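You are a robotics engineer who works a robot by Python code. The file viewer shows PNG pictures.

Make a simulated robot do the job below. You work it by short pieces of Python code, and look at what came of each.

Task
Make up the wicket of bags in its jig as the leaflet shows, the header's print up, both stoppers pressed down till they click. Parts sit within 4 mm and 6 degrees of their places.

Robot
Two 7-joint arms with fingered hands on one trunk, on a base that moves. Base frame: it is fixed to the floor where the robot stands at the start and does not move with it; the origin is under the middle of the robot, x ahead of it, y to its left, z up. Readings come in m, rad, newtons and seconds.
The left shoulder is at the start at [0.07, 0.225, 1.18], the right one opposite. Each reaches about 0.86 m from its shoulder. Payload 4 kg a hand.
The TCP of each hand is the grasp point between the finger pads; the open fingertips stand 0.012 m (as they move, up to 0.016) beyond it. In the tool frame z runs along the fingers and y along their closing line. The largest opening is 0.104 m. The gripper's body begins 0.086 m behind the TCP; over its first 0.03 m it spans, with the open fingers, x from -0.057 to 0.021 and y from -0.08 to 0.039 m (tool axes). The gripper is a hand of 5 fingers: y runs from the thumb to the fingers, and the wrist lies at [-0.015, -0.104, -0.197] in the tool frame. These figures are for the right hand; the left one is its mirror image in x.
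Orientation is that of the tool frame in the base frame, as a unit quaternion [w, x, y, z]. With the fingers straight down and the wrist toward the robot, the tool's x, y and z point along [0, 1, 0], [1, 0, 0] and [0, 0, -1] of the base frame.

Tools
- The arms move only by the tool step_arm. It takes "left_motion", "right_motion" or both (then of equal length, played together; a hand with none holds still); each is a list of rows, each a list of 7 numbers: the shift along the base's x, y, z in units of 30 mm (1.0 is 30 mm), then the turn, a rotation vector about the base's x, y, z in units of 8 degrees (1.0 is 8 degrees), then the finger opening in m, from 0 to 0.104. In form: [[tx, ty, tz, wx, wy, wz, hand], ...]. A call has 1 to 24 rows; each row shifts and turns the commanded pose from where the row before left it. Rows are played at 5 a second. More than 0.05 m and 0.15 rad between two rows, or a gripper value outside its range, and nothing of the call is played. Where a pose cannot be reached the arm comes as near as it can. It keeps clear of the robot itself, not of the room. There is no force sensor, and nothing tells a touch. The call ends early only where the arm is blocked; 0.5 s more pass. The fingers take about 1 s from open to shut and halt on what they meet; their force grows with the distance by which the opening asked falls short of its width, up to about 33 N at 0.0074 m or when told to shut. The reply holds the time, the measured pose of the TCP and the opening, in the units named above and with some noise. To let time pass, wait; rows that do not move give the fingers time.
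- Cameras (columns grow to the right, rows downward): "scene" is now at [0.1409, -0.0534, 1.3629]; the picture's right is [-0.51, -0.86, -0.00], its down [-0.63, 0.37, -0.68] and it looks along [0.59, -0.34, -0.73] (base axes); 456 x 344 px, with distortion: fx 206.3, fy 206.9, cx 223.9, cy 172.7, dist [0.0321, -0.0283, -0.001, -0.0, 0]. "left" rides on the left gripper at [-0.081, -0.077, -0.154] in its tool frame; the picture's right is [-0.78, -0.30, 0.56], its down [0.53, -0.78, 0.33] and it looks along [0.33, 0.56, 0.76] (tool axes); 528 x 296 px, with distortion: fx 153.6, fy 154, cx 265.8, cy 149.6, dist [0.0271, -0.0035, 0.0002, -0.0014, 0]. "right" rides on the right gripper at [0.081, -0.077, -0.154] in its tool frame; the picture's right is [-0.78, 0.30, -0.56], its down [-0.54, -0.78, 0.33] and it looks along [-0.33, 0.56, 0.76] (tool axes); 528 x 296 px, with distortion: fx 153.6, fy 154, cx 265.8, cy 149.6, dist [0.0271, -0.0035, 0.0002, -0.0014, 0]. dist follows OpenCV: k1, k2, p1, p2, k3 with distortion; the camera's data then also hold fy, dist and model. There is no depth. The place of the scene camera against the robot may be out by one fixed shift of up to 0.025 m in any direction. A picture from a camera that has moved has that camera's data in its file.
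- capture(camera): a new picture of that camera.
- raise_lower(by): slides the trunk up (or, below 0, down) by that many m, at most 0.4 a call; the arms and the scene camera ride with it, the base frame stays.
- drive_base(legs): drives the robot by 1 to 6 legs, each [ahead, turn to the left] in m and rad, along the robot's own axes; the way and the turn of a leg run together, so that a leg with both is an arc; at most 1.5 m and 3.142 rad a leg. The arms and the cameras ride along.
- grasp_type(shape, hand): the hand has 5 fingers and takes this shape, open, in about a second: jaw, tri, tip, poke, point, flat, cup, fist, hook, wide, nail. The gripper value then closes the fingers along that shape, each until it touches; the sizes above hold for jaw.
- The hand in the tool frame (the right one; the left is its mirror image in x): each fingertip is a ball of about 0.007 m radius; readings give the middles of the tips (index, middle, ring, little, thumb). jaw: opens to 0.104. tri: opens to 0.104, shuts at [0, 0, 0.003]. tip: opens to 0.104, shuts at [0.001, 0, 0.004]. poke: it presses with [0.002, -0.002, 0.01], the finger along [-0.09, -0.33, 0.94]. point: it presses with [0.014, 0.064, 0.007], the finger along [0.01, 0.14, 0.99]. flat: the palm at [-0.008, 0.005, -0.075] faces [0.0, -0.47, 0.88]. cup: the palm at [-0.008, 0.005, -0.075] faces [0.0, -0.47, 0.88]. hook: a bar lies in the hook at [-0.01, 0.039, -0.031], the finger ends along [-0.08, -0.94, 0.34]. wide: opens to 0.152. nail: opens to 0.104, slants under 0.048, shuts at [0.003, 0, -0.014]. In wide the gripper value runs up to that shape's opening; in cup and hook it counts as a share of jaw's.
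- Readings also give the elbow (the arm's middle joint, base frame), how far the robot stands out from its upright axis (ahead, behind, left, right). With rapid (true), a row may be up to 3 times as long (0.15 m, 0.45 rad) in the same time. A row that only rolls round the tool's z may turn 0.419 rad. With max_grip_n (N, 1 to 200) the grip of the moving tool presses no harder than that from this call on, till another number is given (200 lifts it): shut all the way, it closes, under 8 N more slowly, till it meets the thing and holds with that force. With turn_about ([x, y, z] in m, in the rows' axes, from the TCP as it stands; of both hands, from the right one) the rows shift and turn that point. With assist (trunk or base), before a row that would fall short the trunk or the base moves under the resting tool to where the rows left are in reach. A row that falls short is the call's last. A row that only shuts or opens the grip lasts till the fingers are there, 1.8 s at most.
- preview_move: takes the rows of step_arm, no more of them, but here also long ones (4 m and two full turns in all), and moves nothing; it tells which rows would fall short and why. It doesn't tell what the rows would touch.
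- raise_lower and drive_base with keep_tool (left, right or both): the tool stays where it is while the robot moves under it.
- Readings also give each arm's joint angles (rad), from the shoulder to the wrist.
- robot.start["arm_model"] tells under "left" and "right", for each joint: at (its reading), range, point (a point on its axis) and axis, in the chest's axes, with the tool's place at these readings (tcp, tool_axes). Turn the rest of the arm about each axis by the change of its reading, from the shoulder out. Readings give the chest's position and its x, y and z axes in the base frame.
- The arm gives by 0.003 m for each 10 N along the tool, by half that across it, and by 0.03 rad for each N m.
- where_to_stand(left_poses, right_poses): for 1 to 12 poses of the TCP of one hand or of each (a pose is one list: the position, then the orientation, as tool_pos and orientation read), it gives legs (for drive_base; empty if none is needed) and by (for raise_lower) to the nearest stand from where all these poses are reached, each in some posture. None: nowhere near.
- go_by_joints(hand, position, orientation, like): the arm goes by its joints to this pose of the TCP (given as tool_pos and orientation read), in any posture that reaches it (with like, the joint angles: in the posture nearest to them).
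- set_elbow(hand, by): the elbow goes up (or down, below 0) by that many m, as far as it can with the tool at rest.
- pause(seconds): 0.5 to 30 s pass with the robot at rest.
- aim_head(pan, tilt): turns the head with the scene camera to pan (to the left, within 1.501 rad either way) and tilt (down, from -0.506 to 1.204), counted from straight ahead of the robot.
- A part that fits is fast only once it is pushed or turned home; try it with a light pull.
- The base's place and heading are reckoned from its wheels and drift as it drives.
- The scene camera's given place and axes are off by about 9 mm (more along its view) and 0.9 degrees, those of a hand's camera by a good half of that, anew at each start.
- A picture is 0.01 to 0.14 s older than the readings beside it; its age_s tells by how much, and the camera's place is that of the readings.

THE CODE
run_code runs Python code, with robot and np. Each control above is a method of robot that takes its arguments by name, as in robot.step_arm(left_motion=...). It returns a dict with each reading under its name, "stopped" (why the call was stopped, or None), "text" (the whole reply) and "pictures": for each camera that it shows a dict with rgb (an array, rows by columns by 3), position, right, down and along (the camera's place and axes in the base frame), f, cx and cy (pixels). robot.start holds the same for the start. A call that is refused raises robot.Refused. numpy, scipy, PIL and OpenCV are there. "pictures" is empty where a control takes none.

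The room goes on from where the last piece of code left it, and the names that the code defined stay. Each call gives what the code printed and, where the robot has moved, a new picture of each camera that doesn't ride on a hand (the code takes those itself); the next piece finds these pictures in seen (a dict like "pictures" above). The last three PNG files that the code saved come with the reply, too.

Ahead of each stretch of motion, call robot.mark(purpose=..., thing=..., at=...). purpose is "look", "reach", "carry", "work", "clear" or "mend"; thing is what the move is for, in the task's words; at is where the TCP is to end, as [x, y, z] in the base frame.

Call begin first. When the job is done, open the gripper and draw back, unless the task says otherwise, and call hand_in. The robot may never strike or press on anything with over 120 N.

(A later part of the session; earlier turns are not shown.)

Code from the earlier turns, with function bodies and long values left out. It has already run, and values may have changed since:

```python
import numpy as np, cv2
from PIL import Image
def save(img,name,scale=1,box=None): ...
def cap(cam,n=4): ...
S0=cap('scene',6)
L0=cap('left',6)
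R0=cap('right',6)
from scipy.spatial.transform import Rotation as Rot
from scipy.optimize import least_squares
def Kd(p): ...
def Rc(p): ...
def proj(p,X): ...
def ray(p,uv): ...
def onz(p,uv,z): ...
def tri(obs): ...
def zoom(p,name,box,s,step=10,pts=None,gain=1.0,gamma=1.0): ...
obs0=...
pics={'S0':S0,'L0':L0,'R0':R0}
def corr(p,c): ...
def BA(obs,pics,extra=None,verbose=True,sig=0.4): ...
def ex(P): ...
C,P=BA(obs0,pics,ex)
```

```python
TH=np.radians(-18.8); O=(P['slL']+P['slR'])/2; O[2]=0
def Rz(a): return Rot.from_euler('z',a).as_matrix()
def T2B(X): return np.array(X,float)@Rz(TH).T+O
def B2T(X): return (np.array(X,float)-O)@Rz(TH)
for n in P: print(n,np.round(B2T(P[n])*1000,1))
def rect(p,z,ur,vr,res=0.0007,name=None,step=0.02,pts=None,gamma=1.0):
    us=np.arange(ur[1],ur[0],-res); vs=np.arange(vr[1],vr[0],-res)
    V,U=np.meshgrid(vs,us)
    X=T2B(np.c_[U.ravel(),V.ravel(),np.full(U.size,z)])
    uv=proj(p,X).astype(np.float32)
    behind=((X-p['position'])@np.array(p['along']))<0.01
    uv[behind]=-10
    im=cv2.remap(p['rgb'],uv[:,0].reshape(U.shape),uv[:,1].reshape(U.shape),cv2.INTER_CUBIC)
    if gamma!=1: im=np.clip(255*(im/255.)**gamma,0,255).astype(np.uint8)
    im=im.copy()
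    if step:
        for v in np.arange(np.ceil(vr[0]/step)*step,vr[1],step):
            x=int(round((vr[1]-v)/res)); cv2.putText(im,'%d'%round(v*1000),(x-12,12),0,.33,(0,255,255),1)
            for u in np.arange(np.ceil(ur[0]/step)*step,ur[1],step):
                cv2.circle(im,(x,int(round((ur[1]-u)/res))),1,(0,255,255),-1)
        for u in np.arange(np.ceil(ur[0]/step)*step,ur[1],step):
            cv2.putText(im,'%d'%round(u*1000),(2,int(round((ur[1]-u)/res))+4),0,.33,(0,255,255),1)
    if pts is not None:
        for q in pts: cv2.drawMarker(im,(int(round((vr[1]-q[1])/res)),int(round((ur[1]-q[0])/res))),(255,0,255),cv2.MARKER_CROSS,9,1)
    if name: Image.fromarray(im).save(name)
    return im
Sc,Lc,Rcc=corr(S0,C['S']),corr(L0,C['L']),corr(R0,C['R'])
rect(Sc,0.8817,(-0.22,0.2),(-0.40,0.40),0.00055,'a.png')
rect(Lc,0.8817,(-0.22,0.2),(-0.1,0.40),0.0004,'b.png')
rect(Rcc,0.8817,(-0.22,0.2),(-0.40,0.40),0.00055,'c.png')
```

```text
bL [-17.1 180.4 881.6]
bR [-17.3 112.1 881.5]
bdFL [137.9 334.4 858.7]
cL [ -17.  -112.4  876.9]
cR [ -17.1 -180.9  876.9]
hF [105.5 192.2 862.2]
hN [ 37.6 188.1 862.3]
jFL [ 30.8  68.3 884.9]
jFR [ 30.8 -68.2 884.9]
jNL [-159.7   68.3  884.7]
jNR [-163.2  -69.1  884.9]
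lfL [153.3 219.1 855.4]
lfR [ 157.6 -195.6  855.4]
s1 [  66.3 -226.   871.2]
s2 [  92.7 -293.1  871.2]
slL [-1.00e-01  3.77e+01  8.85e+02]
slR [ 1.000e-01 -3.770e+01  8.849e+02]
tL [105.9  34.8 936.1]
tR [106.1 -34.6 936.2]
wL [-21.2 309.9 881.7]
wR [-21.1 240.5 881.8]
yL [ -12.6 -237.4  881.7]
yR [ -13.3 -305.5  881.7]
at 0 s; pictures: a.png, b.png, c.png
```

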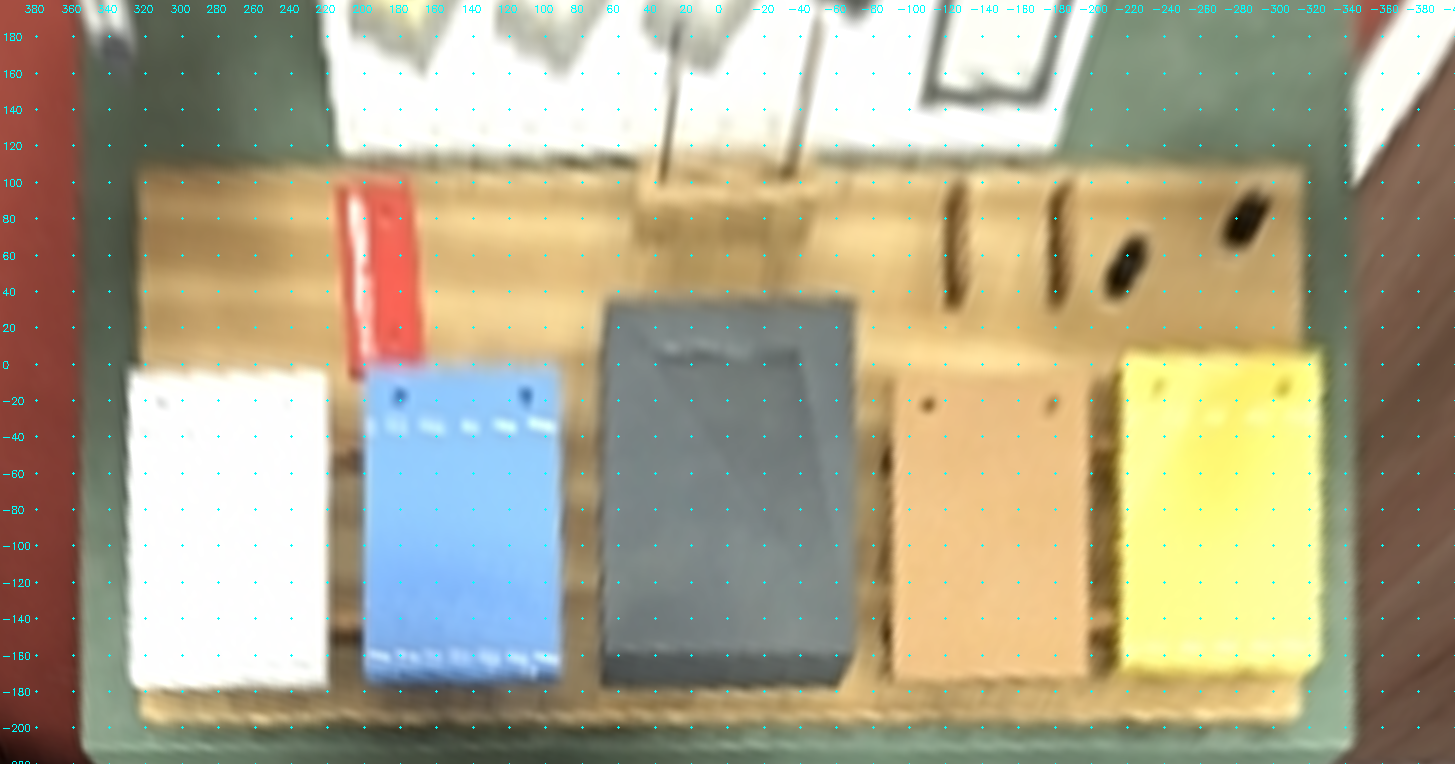

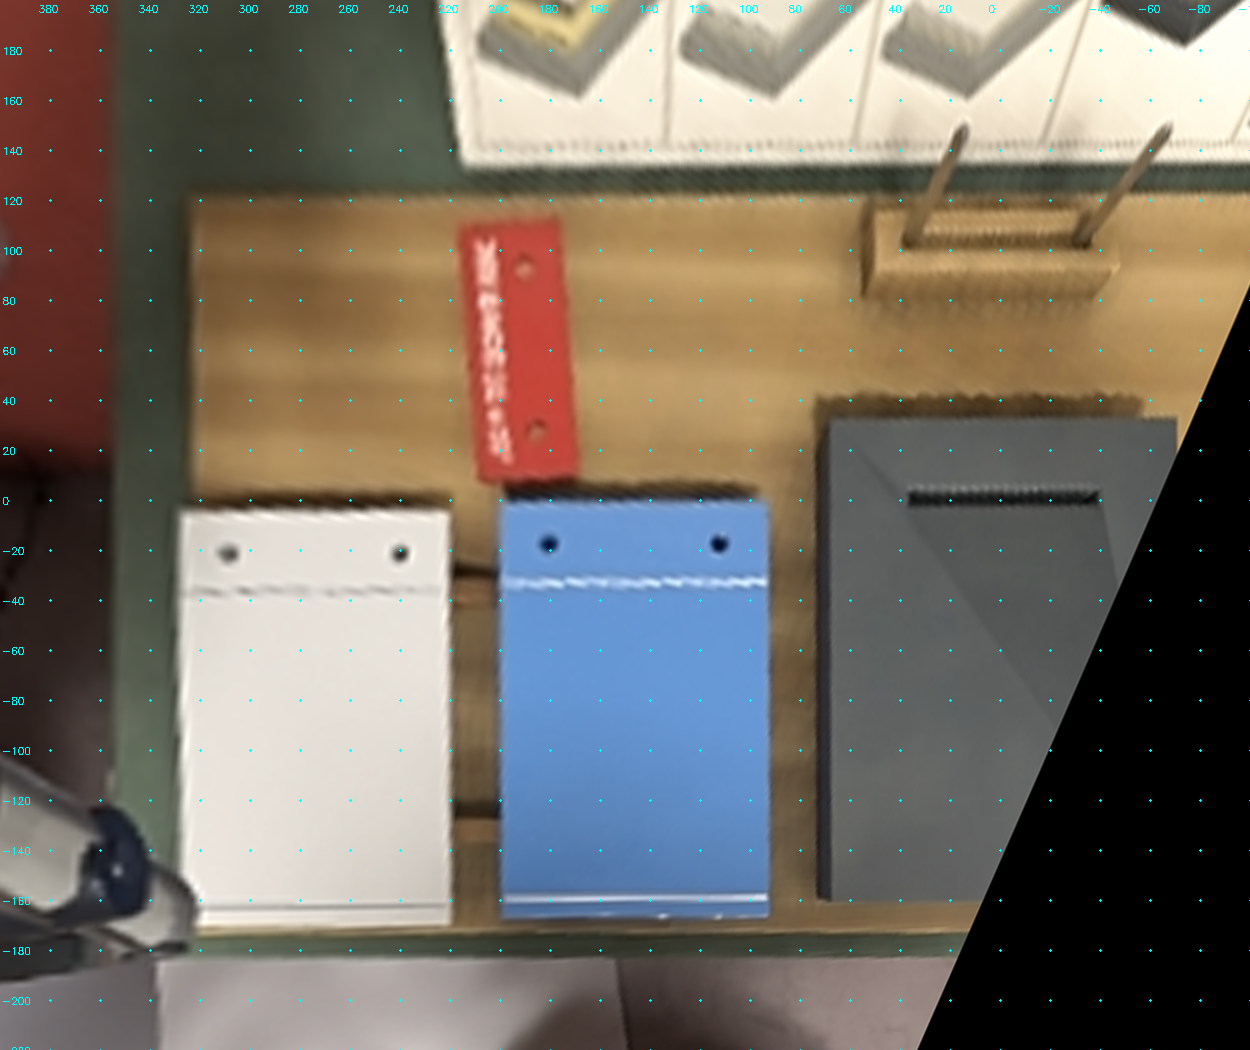

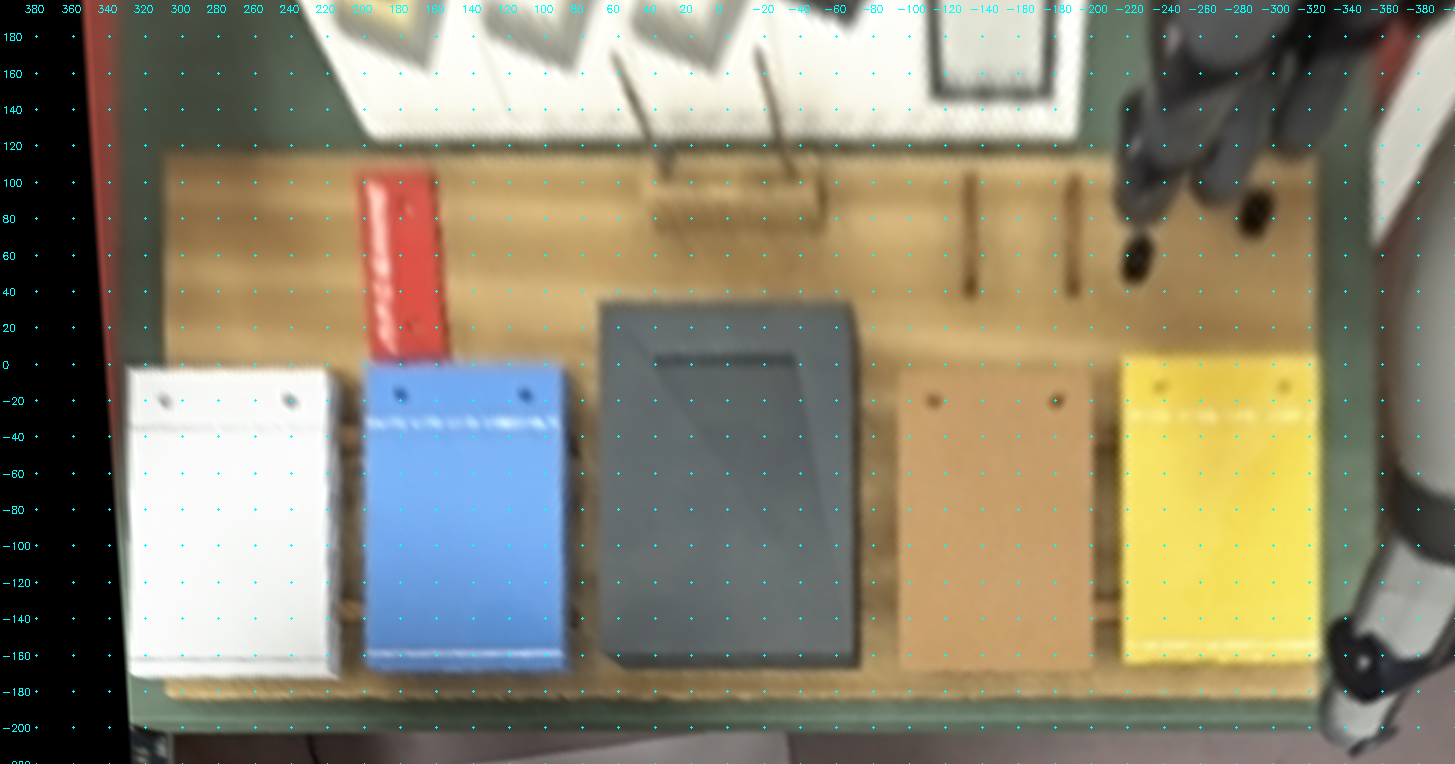

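```python
AM=robot.start['arm_model']
def fk(side,q,full=False):
    m=AM[side]; R=np.eye(3); t=np.zeros(3); pts=[]; axs=[]
    for i in range(7):
        a=np.array(m['axis'][i]); a=a/np.linalg.norm(a); p=np.array(m['point'][i])
        pts.append(R@p+t); axs.append(R@a)
        Ri=Rot.from_rotvec(a*(q[i]-m['at'][i])).as_matrix()
        t=R@(p-Ri@p)+t; R=R@Ri
    X=R@np.array(m['tcp'])+t; Rt=R@np.array(m['tool_axes']).T
    return (X,Rt,np.array(pts),np.array(axs)) if full else (X,Rt)
def ik(side,X,Rt,q0,iters=120,wmid=0.3):
    m=AM[side]; rg=np.array(m['range']); q=np.array(q0,float); mid=rg.mean(1); half=(rg[:,1]-rg[:,0])/2
    for it in range(iters):
        x,r,pts,axs=fk(side,q,True)
        e=np.r_[X-x,0.3*Rot.from_matrix(Rt@r.T).as_rotvec()]
        J=np.r_[np.cross(axs,x-pts).T,0.3*axs.T]
        Ji=J.T@np.linalg.inv(J@J.T+1e-4*np.eye(6))
        s=(q-mid)/half
        g=-wmid*s**5 if it<iters-15 else 0*s
        dq=Ji@e+(np.eye(7)-Ji@J)@g
        dq*=min(1,0.3/max(1e-9,np.abs(dq).max()))
        q=np.clip(q+dq,rg[:,0]+.02,rg[:,1]-.02)
    x,r,pts,axs=fk(side,q,True)
    return q,np.linalg.norm(X-x)+0.3*np.linalg.norm(Rot.from_matrix(Rt@r.T).as_rotvec()),np.min(half-np.abs(q-mid)),pts
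R_DOWN=np.array([[0,1,0],[1,0,0],[0,0,-1.]]).T
def Rtool(yaw): return Rz(np.radians(yaw))@R_DOWN
q0={s:np.array(AM[s]['at']) for s in AM}
x,r,pts,axs=fk('right',q0['right'],True); print(np.round((pts-x)@r,3)); print(np.round(axs@r,2))
seed={'right':np.array([0.6,0.6,-0.3,1.4,1.0,-1.2,0.4]),'left':np.array([0.6,0.6,-0.3,1.4,1.0,-1.2,0.4])}
lfT=[tri([(Sc,(140.6,54.6))]) if False else None]
print('leaflet top right',B2T(tri([(Sc,(252.5,45.8)),(Rcc,(341,76))])[0]))
for (ur,vr,zc) in [(-0.50,0,1.18),(-0.50,0,1.30),(-0.55,0,1.25),(-0.45,0,1.30)]:
    print('stand',ur,vr,zc)
    for nm,X,yaw in [('jig',(-0.066,0,0.90),-90),('yel',(-0.08,-0.271,0.878),-90),('jig',(-0.066,0,0.90),90),('yel',(-0.08,-0.271,0.878),90),('wire',(0.106,0,0.925),90),('wire',(0.106,0,0.925),-90),('stop',(0.093,-0.293,0.87),0),('stop',(0,0.034,0.92),0)]:
        q,e,mg,pts=ik('right',np.array(X)-[ur,vr,zc],Rtool(yaw),q0['right'])
        print('  ',nm,yaw,np.round(q,2),round(e,4),round(mg,2),np.round(pts[3],2))
```

```text
[[ 0.272 -0.277 -0.043]
 [ 0.202 -0.277 -0.043]
 [ 0.108 -0.278 -0.012]
 [-0.116 -0.268  0.047]
 [-0.096 -0.21  -0.034]
 [-0.015 -0.105 -0.197]
 [-0.015 -0.071 -0.153]]
[[-1.   -0.   -0.  ]
 [ 0.   -1.   -0.03]
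 [-0.95 -0.01  0.32]
 [-0.19 -0.78 -0.6 ]
 [ 0.38  0.5  -0.78]
 [-0.91  0.32 -0.24]
 [-0.    0.6   0.8 ]]
leaflet top right [ 0.30318167 -0.19546839  1.11220494]
stand -0.5 0 1.18
   jig -90 [-1.13  2.55  1.1   1.86  1.77 -1.61  2.98] 0.3262 0.02 [ 0.33 -0.4   0.11]
   yel -90 [-1.13  2.55  0.7   2.09  1.46 -1.49  2.98] 0.0251 0.02 [ 0.33 -0.4   0.11]
   jig 90 [-1.13  2.55  0.89  1.92  2.13 -0.38 -0.6 ] 0.1345 0.02 [ 0.33 -0.4   0.11]
   yel 90 [ 0.62  1.18 -0.75  1.89  1.81 -1.26 -1.1 ] 0.0 0.63 [ 0.16 -0.52 -0.1 ]
   wire 90 [-1.13  2.55  0.94  1.29  2.69 -0.74 -1.2 ] 0.2949 0.02 [ 0.33 -0.4   0.11]
   wire -90 [-1.13  2.55  1.1   1.36  1.73 -1.7   2.86] 0.5142 0.02 [ 0.33 -0.4   0.11]
   stop 0 [-1.1   2.41  0.49  1.75  0.89 -0.48  1.52] 0.0 0.05 [ 0.3  -0.44  0.1 ]
   stop 0 [-1.13  2.55  1.1   2.03  0.98 -1.25  2.01] 0.3157 0.02 [ 0.33 -0.4   0.11]
stand -0.5 0 1.3
   jig -90 [-1.13  2.55  0.96  1.87  1.59 -1.47  2.98] 0.3974 0.02 [ 0.33 -0.4   0.11]
   yel -90 [ 0.06 -0.22 -0.01  1.89 -0.91 -1.83  1.29] 0.0 0.18 [ 0.11 -0.15 -0.32]
   jig 90 [ 0.78  0.51 -1.18  1.73  1.24 -1.06 -0.59] 0.0 0.79 [ 0.29 -0.37 -0.21]
   yel 90 [ 0.39  1.01 -0.7   1.69  1.65 -1.17 -1.28] 0.0 0.82 [ 0.16 -0.5  -0.17]
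   wire 90 [-1.13  2.55  0.81  1.31  2.84 -0.54 -1.44] 0.4134 0.02 [ 0.33 -0.4   0.11]
   wire -90 [-1.13  2.55  0.95  1.39  1.69 -1.48  2.98] 0.5957 0.02 [ 0.33 -0.4   0.11]
   stop 0 [ 0.51  0.74 -0.71  1.55  0.53 -0.98  0.59] 0.0 0.97 [ 0.21 -0.44 -0.21]
   stop 0 [-1.13  2.55  0.89  2.03  0.69 -1.2   2.29] 0.4529 0.02 [ 0.33 -0.4   0.11]
stand -0.55 0 1.25
   jig -90 [-1.13  2.55  1.    1.73  1.68 -1.52  2.98] 0.4166 0.02 [ 0.33 -0.4   0.11]
   yel -90 [-1.13  2.55  0.62  1.85  1.43 -1.32  2.94] 0.1625 0.02 [ 0.33 -0.4   0.1 ]
   jig 90 [ 0.95  0.47 -1.19  1.62  1.39 -1.11 -0.63] 0.0 0.87 [ 0.32 -0.36 -0.17]
   yel 90 [ 0.66  0.99 -0.83  1.6   1.73 -1.25 -1.25] 0.0 0.75 [ 0.2  -0.49 -0.15]
   wire 90 [-1.13  2.55  0.86  1.13  2.84 -0.72 -1.42] 0.4277 0.02 [ 0.33 -0.4   0.11]
   wire -90 [-1.13  2.55  0.99  1.24  1.71 -1.55  2.82] 0.6053 0.02 [ 0.33 -0.4   0.11]
   stop 0 [ 0.74  0.72 -0.81  1.43  0.65 -1.03  0.55] 0.0 0.98 [ 0.25 -0.43 -0.18]
   stop 0 [-1.13  2.55  0.96  1.89  0.85 -1.1   2.06] 0.4015 0.02 [ 0.33 -0.4   0.11]
stand -0.45 0 1.3
   jig -90 [-1.13  2.55  0.98  2.    1.57 -1.49  2.98] 0.3604 0.02 [ 0.33 -0.4   0.11]
   yel -90 [-0.09 -0.23 -0.04  2.05 -0.92 -1.83  1.28] 0.0 0.17 [ 0.06 -0.15 -0.32]
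   jig 90 [ 0.71  0.56 -1.2   1.9   1.13 -1.06 -0.46] 0.0 0.61 [ 0.26 -0.38 -0.21]
   yel 90 [ 0.18  1.09 -0.58  1.86  1.63 -1.11 -1.25] 0.0 0.66 [ 0.12 -0.51 -0.16]
   wire 90 [ 0.98  0.32 -1.13  1.23  1.46 -1.14 -0.89] 0.0 0.72 [ 0.34 -0.31 -0.17]
   wire -90 [-1.13  2.55  0.96  1.53  1.67 -1.48  2.98] 0.5249 0.02 [ 0.33 -0.4   0.11]
   stop 0 [ 0.36  0.82 -0.64  1.74  0.48 -1.01  0.67] 0.0 0.78 [ 0.17 -0.46 -0.21]
   stop 0 [-1.13  2.55  0.89  2.17  0.66 -1.33  2.41] 0.4597 0.02 [ 0.33 -0.4   0.11]
at 0 s; pictures: none, as the robot has not moved
```

```python
import time
rng=np.random.default_rng(0)
seeds=[np.array(s) for s in ([0.8,0.5,-1.1,1.6,1.2,-1.1,-0.6],[0.6,0.7,-0.7,1.5,0.5,-1.0,0.6],[0.7,0.3,-0.8,1.5,-0.6,-1.6,1.6],[0.7,0.9,-1.2,1.5,-0.3,-1.6,2.0],[0.7,0.5,-0.8,1.5,2.0,1.2,-1.5],[0.7,0.5,-0.8,1.5,-2.0,1.2,2.5])]
def ikbest(side,X,Rt,n=6):
    out=[]
    for s in seeds[:n]:
        q,e,mg,pts=ik(side,X,Rt,s,60,0.15); out.append((e>0.002,-mg if e<=0.002 else e,q,e,mg,pts))
    out.sort(key=lambda o:(o[0],o[1])); return out[0][2:]
t=time.time()
for (ur,vr,zc) in [(-0.48,0,1.25),(-0.48,0,1.35),(-0.48,0.1,1.35)]:
    print('stand',ur,vr,zc)
    for nm,X,yaw in [('jig',(-0.066,0,0.90),-90),('yel',(-0.08,-0.271,0.878),-90),('jig',(-0.066,0,0.90),90),('yel',(-0.08,-0.271,0.878),90),('wire',(0.106,0,0.925),90),('wire',(0.106,0,0.925),-90),('stop',(0.093,-0.293,0.87),0),('stop',(0,0.034,0.92),0)]:
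        q,e,mg,pts=ikbest('right',np.array(X)-[ur,vr,zc],Rtool(yaw),4)
        print('  ',nm,yaw,np.round(q,2),round(e,4),round(mg,2),np.round(pts[3],2))
print(time.time()-t)
```

```text
stand -0.48 0 1.25
   jig -90 [ 0.21 -0.38 -0.48  1.56 -1.18 -1.99  1.62] 0.1859 0.02 [ 0.15 -0.09 -0.29]
   yel -90 [ 0.06 -0.29 -0.    2.06 -1.02 -1.9   1.12] 0.0 0.11 [ 0.11 -0.13 -0.31]
   jig 90 [ 0.84  0.55 -1.17  1.89  1.25 -1.13 -0.45] 0.0 0.63 [ 0.29 -0.38 -0.19]
   yel 90 [ 0.49  1.17 -0.81  1.86  1.75 -1.11 -1.2 ] 0.0 0.65 [ 0.15 -0.52 -0.12]
   wire 90 [ 1.24  0.33 -1.4   1.15  1.77 -1.06 -0.92] 0.0 0.73 [ 0.37 -0.31 -0.1 ]
   wire -90 [ 1.2  -0.24 -1.28  0.72  0.63 -1.99  2.38] 0.0257 0.02 [ 0.37 -0.13 -0.11]
   stop 0 [ 0.54  0.85 -0.72  1.73  0.59 -1.09  0.67] 0.0 0.79 [ 0.2  -0.46 -0.19]
   stop 0 [ 1.01  0.25 -1.42  1.87  0.4  -1.67  1.45] 0.0 0.34 [ 0.35 -0.29 -0.17]
stand -0.48 0 1.35
   jig -90 [ 0.2  -0.38 -0.54  1.33 -0.86 -1.99  1.97] 0.0543 0.02 [ 0.15 -0.09 -0.29]
   yel -90 [-0.03 -0.14 -0.06  1.83 -0.81 -1.77  1.45] 0.0 0.24 [ 0.08 -0.18 -0.33]
   jig 90 [ 0.66  0.49 -1.17  1.69  1.16 -1.01 -0.64] 0.0 0.83 [ 0.26 -0.36 -0.23]
   yel 90 [ 0.4   1.03 -0.88  1.64  1.69 -1.01 -1.37] 0.0 0.87 [ 0.15 -0.5  -0.16]
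   wire 90 [ 1.06  0.23 -1.34  0.93  1.7  -1.   -1.12] 0.0 0.63 [ 0.36 -0.28 -0.15]
   wire -90 [ 1.08 -0.38 -1.06  0.24  0.27 -1.71  2.28] 0.0582 0.02 [ 0.34 -0.09 -0.13]
   stop 0 [ 0.43  0.73 -0.74  1.5   0.46 -0.87  0.63] 0.0 1.01 [ 0.19 -0.43 -0.23]
   stop 0 [ 0.71  0.22 -1.33  1.69  0.12 -1.49  1.32] 0.0 0.52 [ 0.29 -0.28 -0.24]
stand -0.48 0.1 1.35
   jig -90 [ 0.08 -0.35 -0.37  1.6  -0.97 -1.96  1.7 ] 0.0 0.05 [ 0.11 -0.1  -0.3 ]
   yel -90 [-0.03  0.1   0.05  1.84 -0.55 -1.75  1.41] 0.0 0.26 [ 0.08 -0.26 -0.33]
   jig 90 [ 0.6   0.73 -1.08  1.76  1.34 -0.99 -0.85] 0.0 0.76 [ 0.22 -0.43 -0.21]
   yel 90 [ 0.63  1.19 -1.2   1.44 -1.08  0.99  1.4 ] 0.0 1.02 [ 0.16 -0.52 -0.11]
   wire 90 [ 0.92  0.39 -1.02  1.02  1.54 -1.19 -1.23] 0.0 0.79 [ 0.32 -0.34 -0.18]
   wire -90 [ 0.73 -0.23 -0.47  0.88 -0.44 -1.91  1.95] 0.0 0.1 [ 0.3  -0.14 -0.23]
   stop 0 [ 0.43  0.87 -0.7   1.36  0.73 -0.71  0.39] 0.0 1.15 [ 0.18 -0.47 -0.2 ]
   stop 0 [ 0.69  0.51 -1.29  1.88  0.18 -1.39  1.3 ] 0.0 0.61 [ 0.26 -0.37 -0.23]
5.887986421585083
at 0 s; pictures: none, as the robot has not moved
```

```python
zoom(S0,'a.png',(0,170,300,344),4,step=20)
a=rect(Sc,0.0,(-1.1,0.6),(-0.8,1.2),0.003,None,0.2)
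b=rect(Rcc,0.0,(-1.1,0.6),(-0.8,1.2),0.003,None,0.2)
Image.fromarray(np.hstack([a,b])).save('b.png')
zoom(L0,'c.png',(150,180,528,296),3.5,step=20)
print('robot in table frame',B2T([0,0,0]))
print('bin bottom front',B2T(onz(Sc,(218,241),0)))
for z in (0.2,0.25,0.3,0.35): print(z,B2T(onz(Sc,[(199,210),(218,223.5),(235,206)],z)).round(3))
```

```text
robot in table frame [-0.6800383   0.09039117  0.        ]
bin bottom front [[0.07583963 0.01544587 0.        ]]
0.2 [[ 0.22   0.11   0.2  ]
 [ 0.096  0.006  0.2  ]
 [ 0.2   -0.13   0.2  ]]
0.25 [[ 0.187  0.109  0.25 ]
 [ 0.068  0.01   0.25 ]
 [ 0.167 -0.121  0.25 ]]
0.3 [[ 0.154  0.109  0.3  ]
 [ 0.04   0.014  0.3  ]
 [ 0.135 -0.111  0.3  ]]
0.35 [[ 0.121  0.108  0.35 ]
 [ 0.012  0.018  0.35 ]
 [ 0.103 -0.101  0.35 ]]
at 0 s; pictures: a.png, b.png, c.png
```

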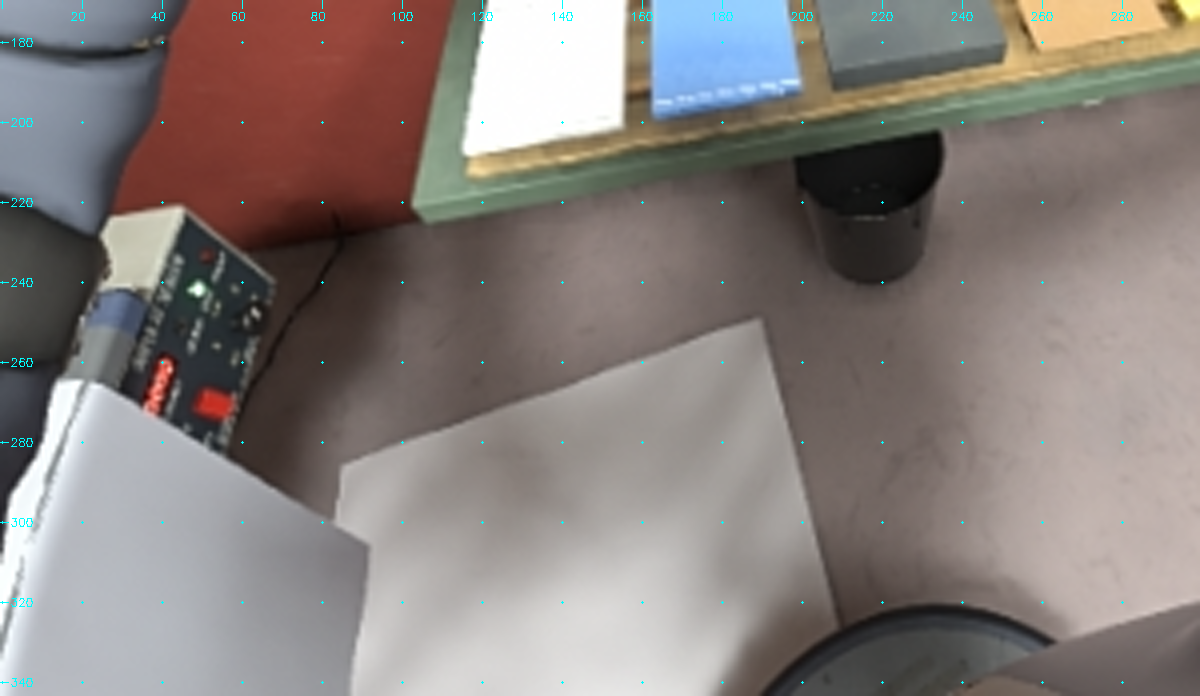

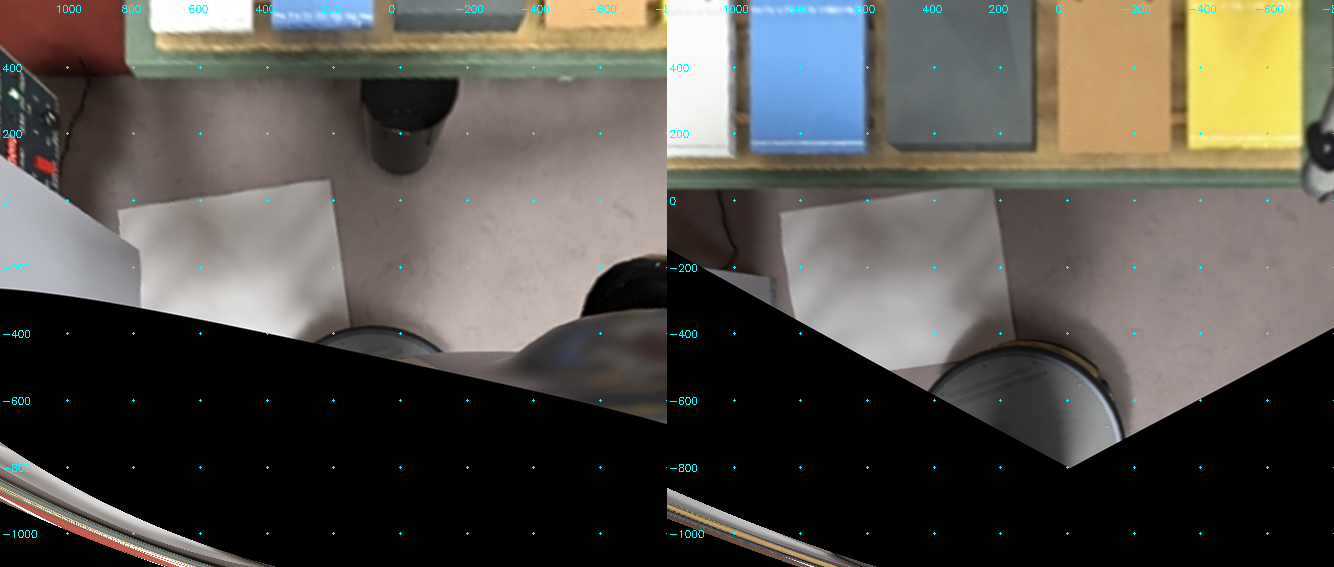

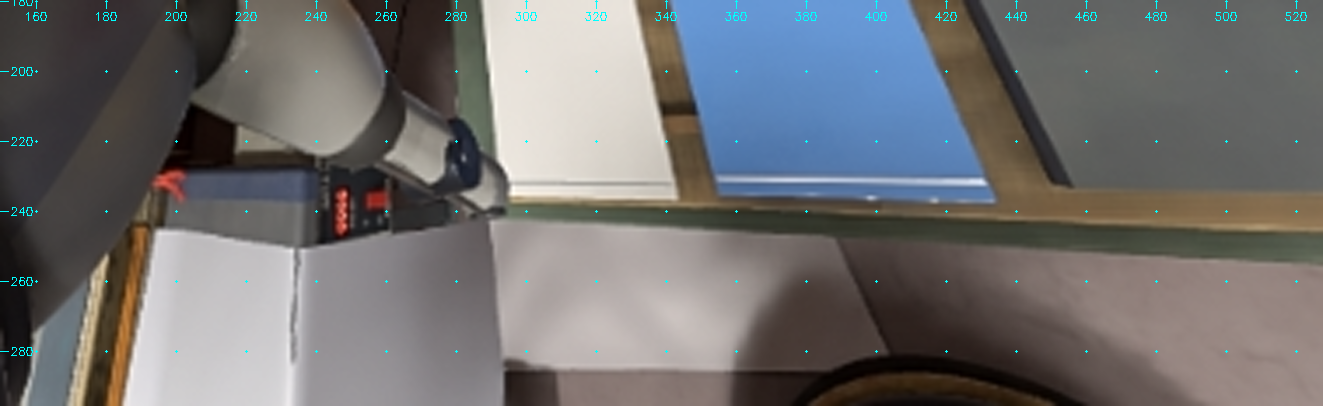

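```python
poses=[('right','wire',(0.106,0,0.925),90),('right','jig',(-0.066,0,0.89),90),('right','jig hi',(-0.066,0,0.96),90),('right','card',(-0.083,-0.147,0.876),90),('right','yel',(-0.08,-0.271,0.878),90),('right','stop',(0.093,-0.293,0.868),0),('right','stopP',(0,0.034,0.92),0),('right','stopP45',(0,0.034,0.92),45),
 ('left','jig',(-0.066,0,0.89),-90),('left','jig hi',(-0.066,0,0.96),-90),('left','white',(-0.087,0.275,0.878),-90),('left','hdr',(0.07,0.195,0.865),-86),('left','hdrP',(0,0,0.91),0),('left','hdrP hi',(0,0,0.96),0)]
for (ur,vr,zc) in [(-0.48,0.12,1.28),(-0.48,0.03,1.28),(-0.48,0.03,1.18),(-0.48,0.03,1.35)]:
    print('stand',ur,vr,zc)
    for s,nm,X,yaw in poses:
        q,e,mg,pts=ikbest(s,np.array(X)-[ur,vr,zc],Rtool(yaw),2)
        print('  ',s,nm,yaw,np.round(q,2),round(e,4),round(mg,2),np.round(pts[3],2))
```

```text
stand -0.48 0.12 1.28
   right wire 90 [ 1.    0.5  -1.03  1.18  1.6  -1.27 -1.12] 0.0 0.74 [ 0.33 -0.37 -0.15]
   right jig 90 [ 0.67  0.83 -1.05  1.89  1.42 -1.07 -0.79] 0.0 0.62 [ 0.22 -0.46 -0.18]
   right jig hi 90 [ 0.8   0.88 -1.02  2.    1.5  -1.15 -0.67] 0.0 0.51 [ 0.24 -0.47 -0.15]
   right card 90 [ 0.45  1.14 -0.84  1.81  1.72 -1.06 -1.23] 0.0 0.7 [ 0.15 -0.52 -0.13]
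   right yel 90 [ 0.36  1.25 -0.7   1.56  1.95 -1.2  -1.61] 0.0 0.81 [ 0.12 -0.53 -0.1 ]
   right stop 0 [ 0.46  0.99 -0.65  1.5   0.84 -0.82  0.38] 0.0 1.02 [ 0.17 -0.49 -0.16]
   right stopP 0 [ 0.59  0.51 -1.    2.05  0.21 -1.58  1.07] 0.0 0.43 [ 0.24 -0.37 -0.24]
   right stopP45 45 [ 0.66  0.7  -0.98  1.97  0.78 -1.1   0.26] 0.0 0.54 [ 0.24 -0.42 -0.2 ]
   left jig -90 [ 0.85  0.21 -1.29  1.61  1.08 -1.06 -0.36] 0.0 0.61 [ 0.32  0.27 -0.21]
   left jig hi -90 [ 0.99  0.22 -1.28  1.71  1.16 -1.14 -0.24] 0.0 0.62 [ 0.35  0.28 -0.17]
   left white -90 [ 0.6   0.94 -1.03  1.93  1.46 -1.01 -0.87] 0.0 0.58 [ 0.2   0.48 -0.17]
   left hdr -86 [ 0.86  0.47 -1.07  1.29  1.46 -1.1  -0.97] 0.0 0.87 [ 0.31  0.36 -0.19]
   left hdrP 0 [ 0.73 -0.06 -1.22  1.57  0.06 -1.65  1.23] 0.0 0.34 [ 0.29  0.19 -0.24]
   left hdrP hi 0 [ 0.89 -0.04 -1.27  1.64  0.22 -1.75  1.3 ] 0.0 0.26 [ 0.33  0.19 -0.2 ]
stand -0.48 0.03 1.28
   right wire 90 [ 1.03  0.33 -1.08  1.13  1.52 -1.21 -0.99] 0.0 0.73 [ 0.35 -0.31 -0.16]
   right jig 90 [ 0.74  0.61 -1.14  1.85  1.25 -1.08 -0.58] 0.0 0.66 [ 0.27 -0.4  -0.2 ]
   right jig hi 90 [ 0.88  0.64 -1.14  1.96  1.34 -1.16 -0.45] 0.0 0.55 [ 0.29 -0.41 -0.17]
   right card 90 [ 0.57  0.98 -0.98  1.91  1.51 -1.02 -0.95] 0.0 0.61 [ 0.19 -0.49 -0.16]
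   right yel 90 [ 0.41  1.17 -0.78  1.75  1.79 -1.1  -1.34] 0.0 0.76 [ 0.14 -0.52 -0.12]
   right stop 0 [ 0.48  0.87 -0.7   1.64  0.61 -0.97  0.6 ] 0.0 0.88 [ 0.19 -0.47 -0.19]
   right stopP 0 [ 0.63  0.24 -1.08  1.89  0.1  -1.67  1.1 ] 0.0 0.34 [ 0.27 -0.29 -0.26]
   right stopP45 45 [ 0.74  0.46 -1.1   1.88  0.63 -1.19  0.4 ] 0.0 0.63 [ 0.28 -0.35 -0.22]
   left jig -90 [ 0.8   0.45 -1.22  1.78  1.17 -1.07 -0.46] 0.0 0.74 [ 0.29  0.35 -0.21]
   left jig hi -90 [ 0.93  0.47 -1.2   1.89  1.25 -1.16 -0.34] 0.0 0.63 [ 0.32  0.36 -0.17]
   left white -90 [ 0.49  1.12 -0.9   1.86  1.68 -1.03 -1.16] 0.0 0.65 [ 0.16  0.52 -0.13]
   left hdr -86 [ 0.82  0.63 -0.99  1.29  1.57 -1.16 -1.14] 0.0 0.84 [ 0.28  0.41 -0.18]
   left hdrP 0 [ 0.62  0.17 -1.09  1.82  0.05 -1.66  1.1 ] 0.0 0.35 [ 0.27  0.26 -0.26]
   left hdrP hi 0 [ 0.81  0.2  -1.18  1.89  0.23 -1.76  1.22] 0.0 0.25 [ 0.31  0.27 -0.22]
stand -0.48 0.03 1.18
   right wire 90 [ 1.19  0.38 -1.09  1.25  1.6  -1.31 -0.84] 0.0 0.69 [ 0.36 -0.33 -0.11]
   right jig 90 [ 0.95  0.65 -1.13  1.99  1.38 -1.19 -0.41] 0.0 0.52 [ 0.3  -0.41 -0.15]
   right jig hi 90 [ 1.12  0.65 -1.11  2.03  1.52 -1.26 -0.31] 0.0 0.48 [ 0.32 -0.41 -0.11]
   right card 90 [ 0.73  1.06 -0.92  2.06  1.63 -1.17 -0.79] 0.0 0.45 [ 0.2  -0.5  -0.12]
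   right yel 90 [ 0.53  1.29 -0.69  1.91  1.89 -1.23 -1.19] 0.0 0.61 [ 0.14 -0.54 -0.08]
   right stop 0 [ 0.64  0.97 -0.7   1.8   0.76 -1.17  0.63] 0.0 0.72 [ 0.2  -0.49 -0.15]
   right stopP 0 [ 1.17  0.34 -1.37  2.01  0.59 -1.75  1.46] 0.0 0.26 [ 0.36 -0.32 -0.12]
   right stopP45 45 [ 1.02  0.5  -1.15  2.    0.84 -1.32  0.54] 0.0 0.52 [ 0.33 -0.37 -0.15]
   left jig -90 [ 1.    0.48 -1.2   1.92  1.3  -1.19 -0.3 ] 0.0 0.59 [ 0.33  0.36 -0.16]
   left jig hi -90 [ 1.17  0.48 -1.19  1.96  1.43 -1.24 -0.21] 0.0 0.55 [ 0.35  0.36 -0.11]
   left white -90 [ 0.64  1.23 -0.83  2.02  1.79 -1.16 -1.  ] 0.0 0.5 [ 0.16  0.53 -0.09]
   left hdr -86 [ 0.97  0.71 -1.    1.46  1.63 -1.27 -0.96] 0.0 0.74 [ 0.29  0.43 -0.14]
   left hdrP 0 [ 1.11  0.25 -1.34  1.94  0.52 -1.78  1.44] 0.0 0.23 [ 0.36  0.29 -0.14]
   left hdrP hi 0 [ 1.42  0.27 -1.5   1.96  0.8  -1.71  1.61] 0.0 0.3 [ 0.39  0.29 -0.05]
stand -0.48 0.03 1.35
   right wire 90 [ 0.94  0.26 -1.07  0.97  1.49 -1.14 -1.14] 0.0 0.66 [ 0.34 -0.29 -0.18]
   right jig 90 [ 0.63  0.56 -1.14  1.69  1.2  -0.99 -0.72] 0.0 0.82 [ 0.25 -0.38 -0.23]
   right jig hi 90 [ 0.74  0.61 -1.14  1.85  1.25 -1.08 -0.58] 0.0 0.66 [ 0.27 -0.4  -0.2 ]
   right card 90 [ 0.48  0.89 -1.01  1.74  1.48 -0.95 -1.09] 0.0 0.77 [ 0.18 -0.47 -0.19]
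   right yel 90 [ 0.36  1.06 -0.82  1.59  1.74 -1.05 -1.46] 0.0 0.92 [ 0.14 -0.5  -0.16]
   right stop 0 [ 0.43  0.77 -0.72  1.46  0.53 -0.82  0.57] 0.0 1.05 [ 0.19 -0.45 -0.22]
   right stopP 0 [ 0.44  0.2  -1.    1.76 -0.07 -1.48  1.02] 0.0 0.53 [ 0.22 -0.27 -0.29]
   right stopP45 45 [ 0.6   0.42 -1.09  1.75  0.54 -1.05  0.31] 0.0 0.77 [ 0.25 -0.34 -0.25]
   left jig -90 [ 0.7   0.42 -1.24  1.62  1.13 -0.96 -0.6 ] 0.0 0.82 [ 0.27  0.34 -0.23]
   left jig hi -90 [ 0.8   0.45 -1.22  1.78  1.17 -1.07 -0.46] 0.0 0.74 [ 0.29  0.35 -0.21]
   left white -90 [ 0.42  1.02 -0.93  1.7   1.64 -0.96 -1.29] 0.0 0.82 [ 0.16  0.5  -0.17]
   left hdr -86 [ 0.75  0.53 -0.98  1.09  1.55 -1.1  -1.31] 0.0 0.91 [ 0.28  0.38 -0.21]
   left hdrP 0 [ 0.48  0.15 -1.07  1.67 -0.08 -1.47  1.08] 0.0 0.54 [ 0.23  0.26 -0.29]
   left hdrP hi 0 [ 0.55  0.15 -1.06  1.78 -0.01 -1.6   1.07] 0.0 0.4 [ 0.25  0.26 -0.28]
at 0 s; pictures: none, as the robot has not moved
```

```python
def brief(r):
    print({k:r[k] for k in r if k not in('text','pictures')})
robot.mark(purpose='reach',thing='wire wicket',at=[0.715,-0.339,0.925])
r=robot.drive_base(legs=[[0.20,-0.326]]); brief(r)
robot.mark(purpose='look',thing='jig',at=[0.615,-0.305,0.885])
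r=robot.aim_head(pan=-0.2,tilt=0.95); brief(r)
S1=cap('scene',6); L1=cap('left',6); R1=cap('right',6)
pn=list(P); PX=np.array([P[n] for n in pn])
zoom(S1,'a.png',(60,50,400,260),4.3,pts=proj(corr(S1,C['S']),PX))
zoom(L1,'b.png',(250,60,528,296),5,pts=proj(corr(L1,C['L']),PX))
zoom(R1,'c.png',(0,0,320,230),4.5,pts=proj(corr(R1,C['R']),PX))
```

```text
{'stopped': None, 'clock': 2.2, 'left_tool_pos': [0.7604, -0.2624, 1.0972], 'left_orientation': [0.001, 0.814, 0.581, 0.0], 'left_gripper_width': 0.1037, 'left_shape': 'jaw', 'left_fingertips': [[-0.0066, 0.0583, 0.0032], [0.0107, 0.0591, 0.0039], [0.0275, 0.06, -0.0006], [0.0425, 0.0572, -0.0194], [0.0001, -0.0589, 0.0023]], 'left_joint angles': [1.281, -0.051, -0.761, 1.421, 0.414, -1.909, 0.819], 'left_elbow': [0.6295, 0.0225, 1.0992], 'right_tool_pos': [0.3831, -0.5488, 1.1373], 'right_orientation': [0.0, 0.814, 0.581, 0.001], 'right_gripper_width': 0.1037, 'right_shape': 'jaw', 'right_fingertips': [[0.0067, 0.058, 0.0038], [-0.0111, 0.0591, 0.004], [-0.0284, 0.0588, 0.0], [-0.0431, 0.0567, -0.0192], [0.0005, -0.0592, 0.002]], 'right_joint angles': [-0.033, 1.246, 0.922, 2.234, 1.501, -1.892, 0.417], 'right_elbow': [0.0925, -0.5708, 1.0884], 'trunk travel left (down, up)': [-0.675, 0.265], 'robot x, y, heading': [0.1983, -0.0332, -0.334], 'stands out': [0.685, 0.27, 0.308, 0.613], 'chest position': [0.1949, -0.0327, 1.1804], 'chest axes': [[0.9452, -0.3264, 0.0006], [0.3264, 0.9452, -0.0002], [-0.0005, 0.0004, 1.0]], 'head pan, tilt': [-0.531, 0.826]}
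{'stopped': None, 'clock': 3.4, 'left_tool_pos': [0.7621, -0.2636, 1.0962], 'left_orientation': [0.001, 0.814, 0.581, 0.0], 'left_gripper_width': 0.1037, 'left_shape': 'jaw', 'left_fingertips': [[-0.0066, 0.0583, 0.0032], [0.0107, 0.0591, 0.0039], [0.0275, 0.06, -0.0006], [0.0425, 0.0572, -0.0194], [0.0001, -0.0589, 0.0023]], 'left_joint angles': [1.281, -0.051, -0.761, 1.421, 0.414, -1.909, 0.819], 'left_elbow': [0.6295, 0.0225, 1.0992], 'right_tool_pos': [0.3843, -0.5497, 1.1359], 'right_orientation': [0.0, 0.814, 0.581, 0.001], 'right_gripper_width': 0.1037, 'right_shape': 'jaw', 'right_fingertips': [[0.0067, 0.058, 0.0038], [-0.0111, 0.0591, 0.004], [-0.0284, 0.0588, 0.0], [-0.0431, 0.0567, -0.0192], [0.0005, -0.0592, 0.002]], 'right_joint angles': [-0.033, 1.246, 0.922, 2.234, 1.501, -1.894, 0.415], 'right_elbow': [0.0939, -0.5717, 1.0879], 'trunk travel left (down, up)': [-0.675, 0.265], 'robot x, y, heading': [0.1983, -0.0332, -0.334], 'stands out': [0.686, 0.27, 0.308, 0.613], 'chest position': [0.1961, -0.0337, 1.1811], 'chest axes': [[0.9452, -0.3264, -0.0002], [0.3264, 0.9452, 0.0002], [0.0001, -0.0003, 1.0]], 'head pan, tilt': [-0.201, 0.948]}
at 3 s; pictures: scene, a.png, b.png, c.png
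```

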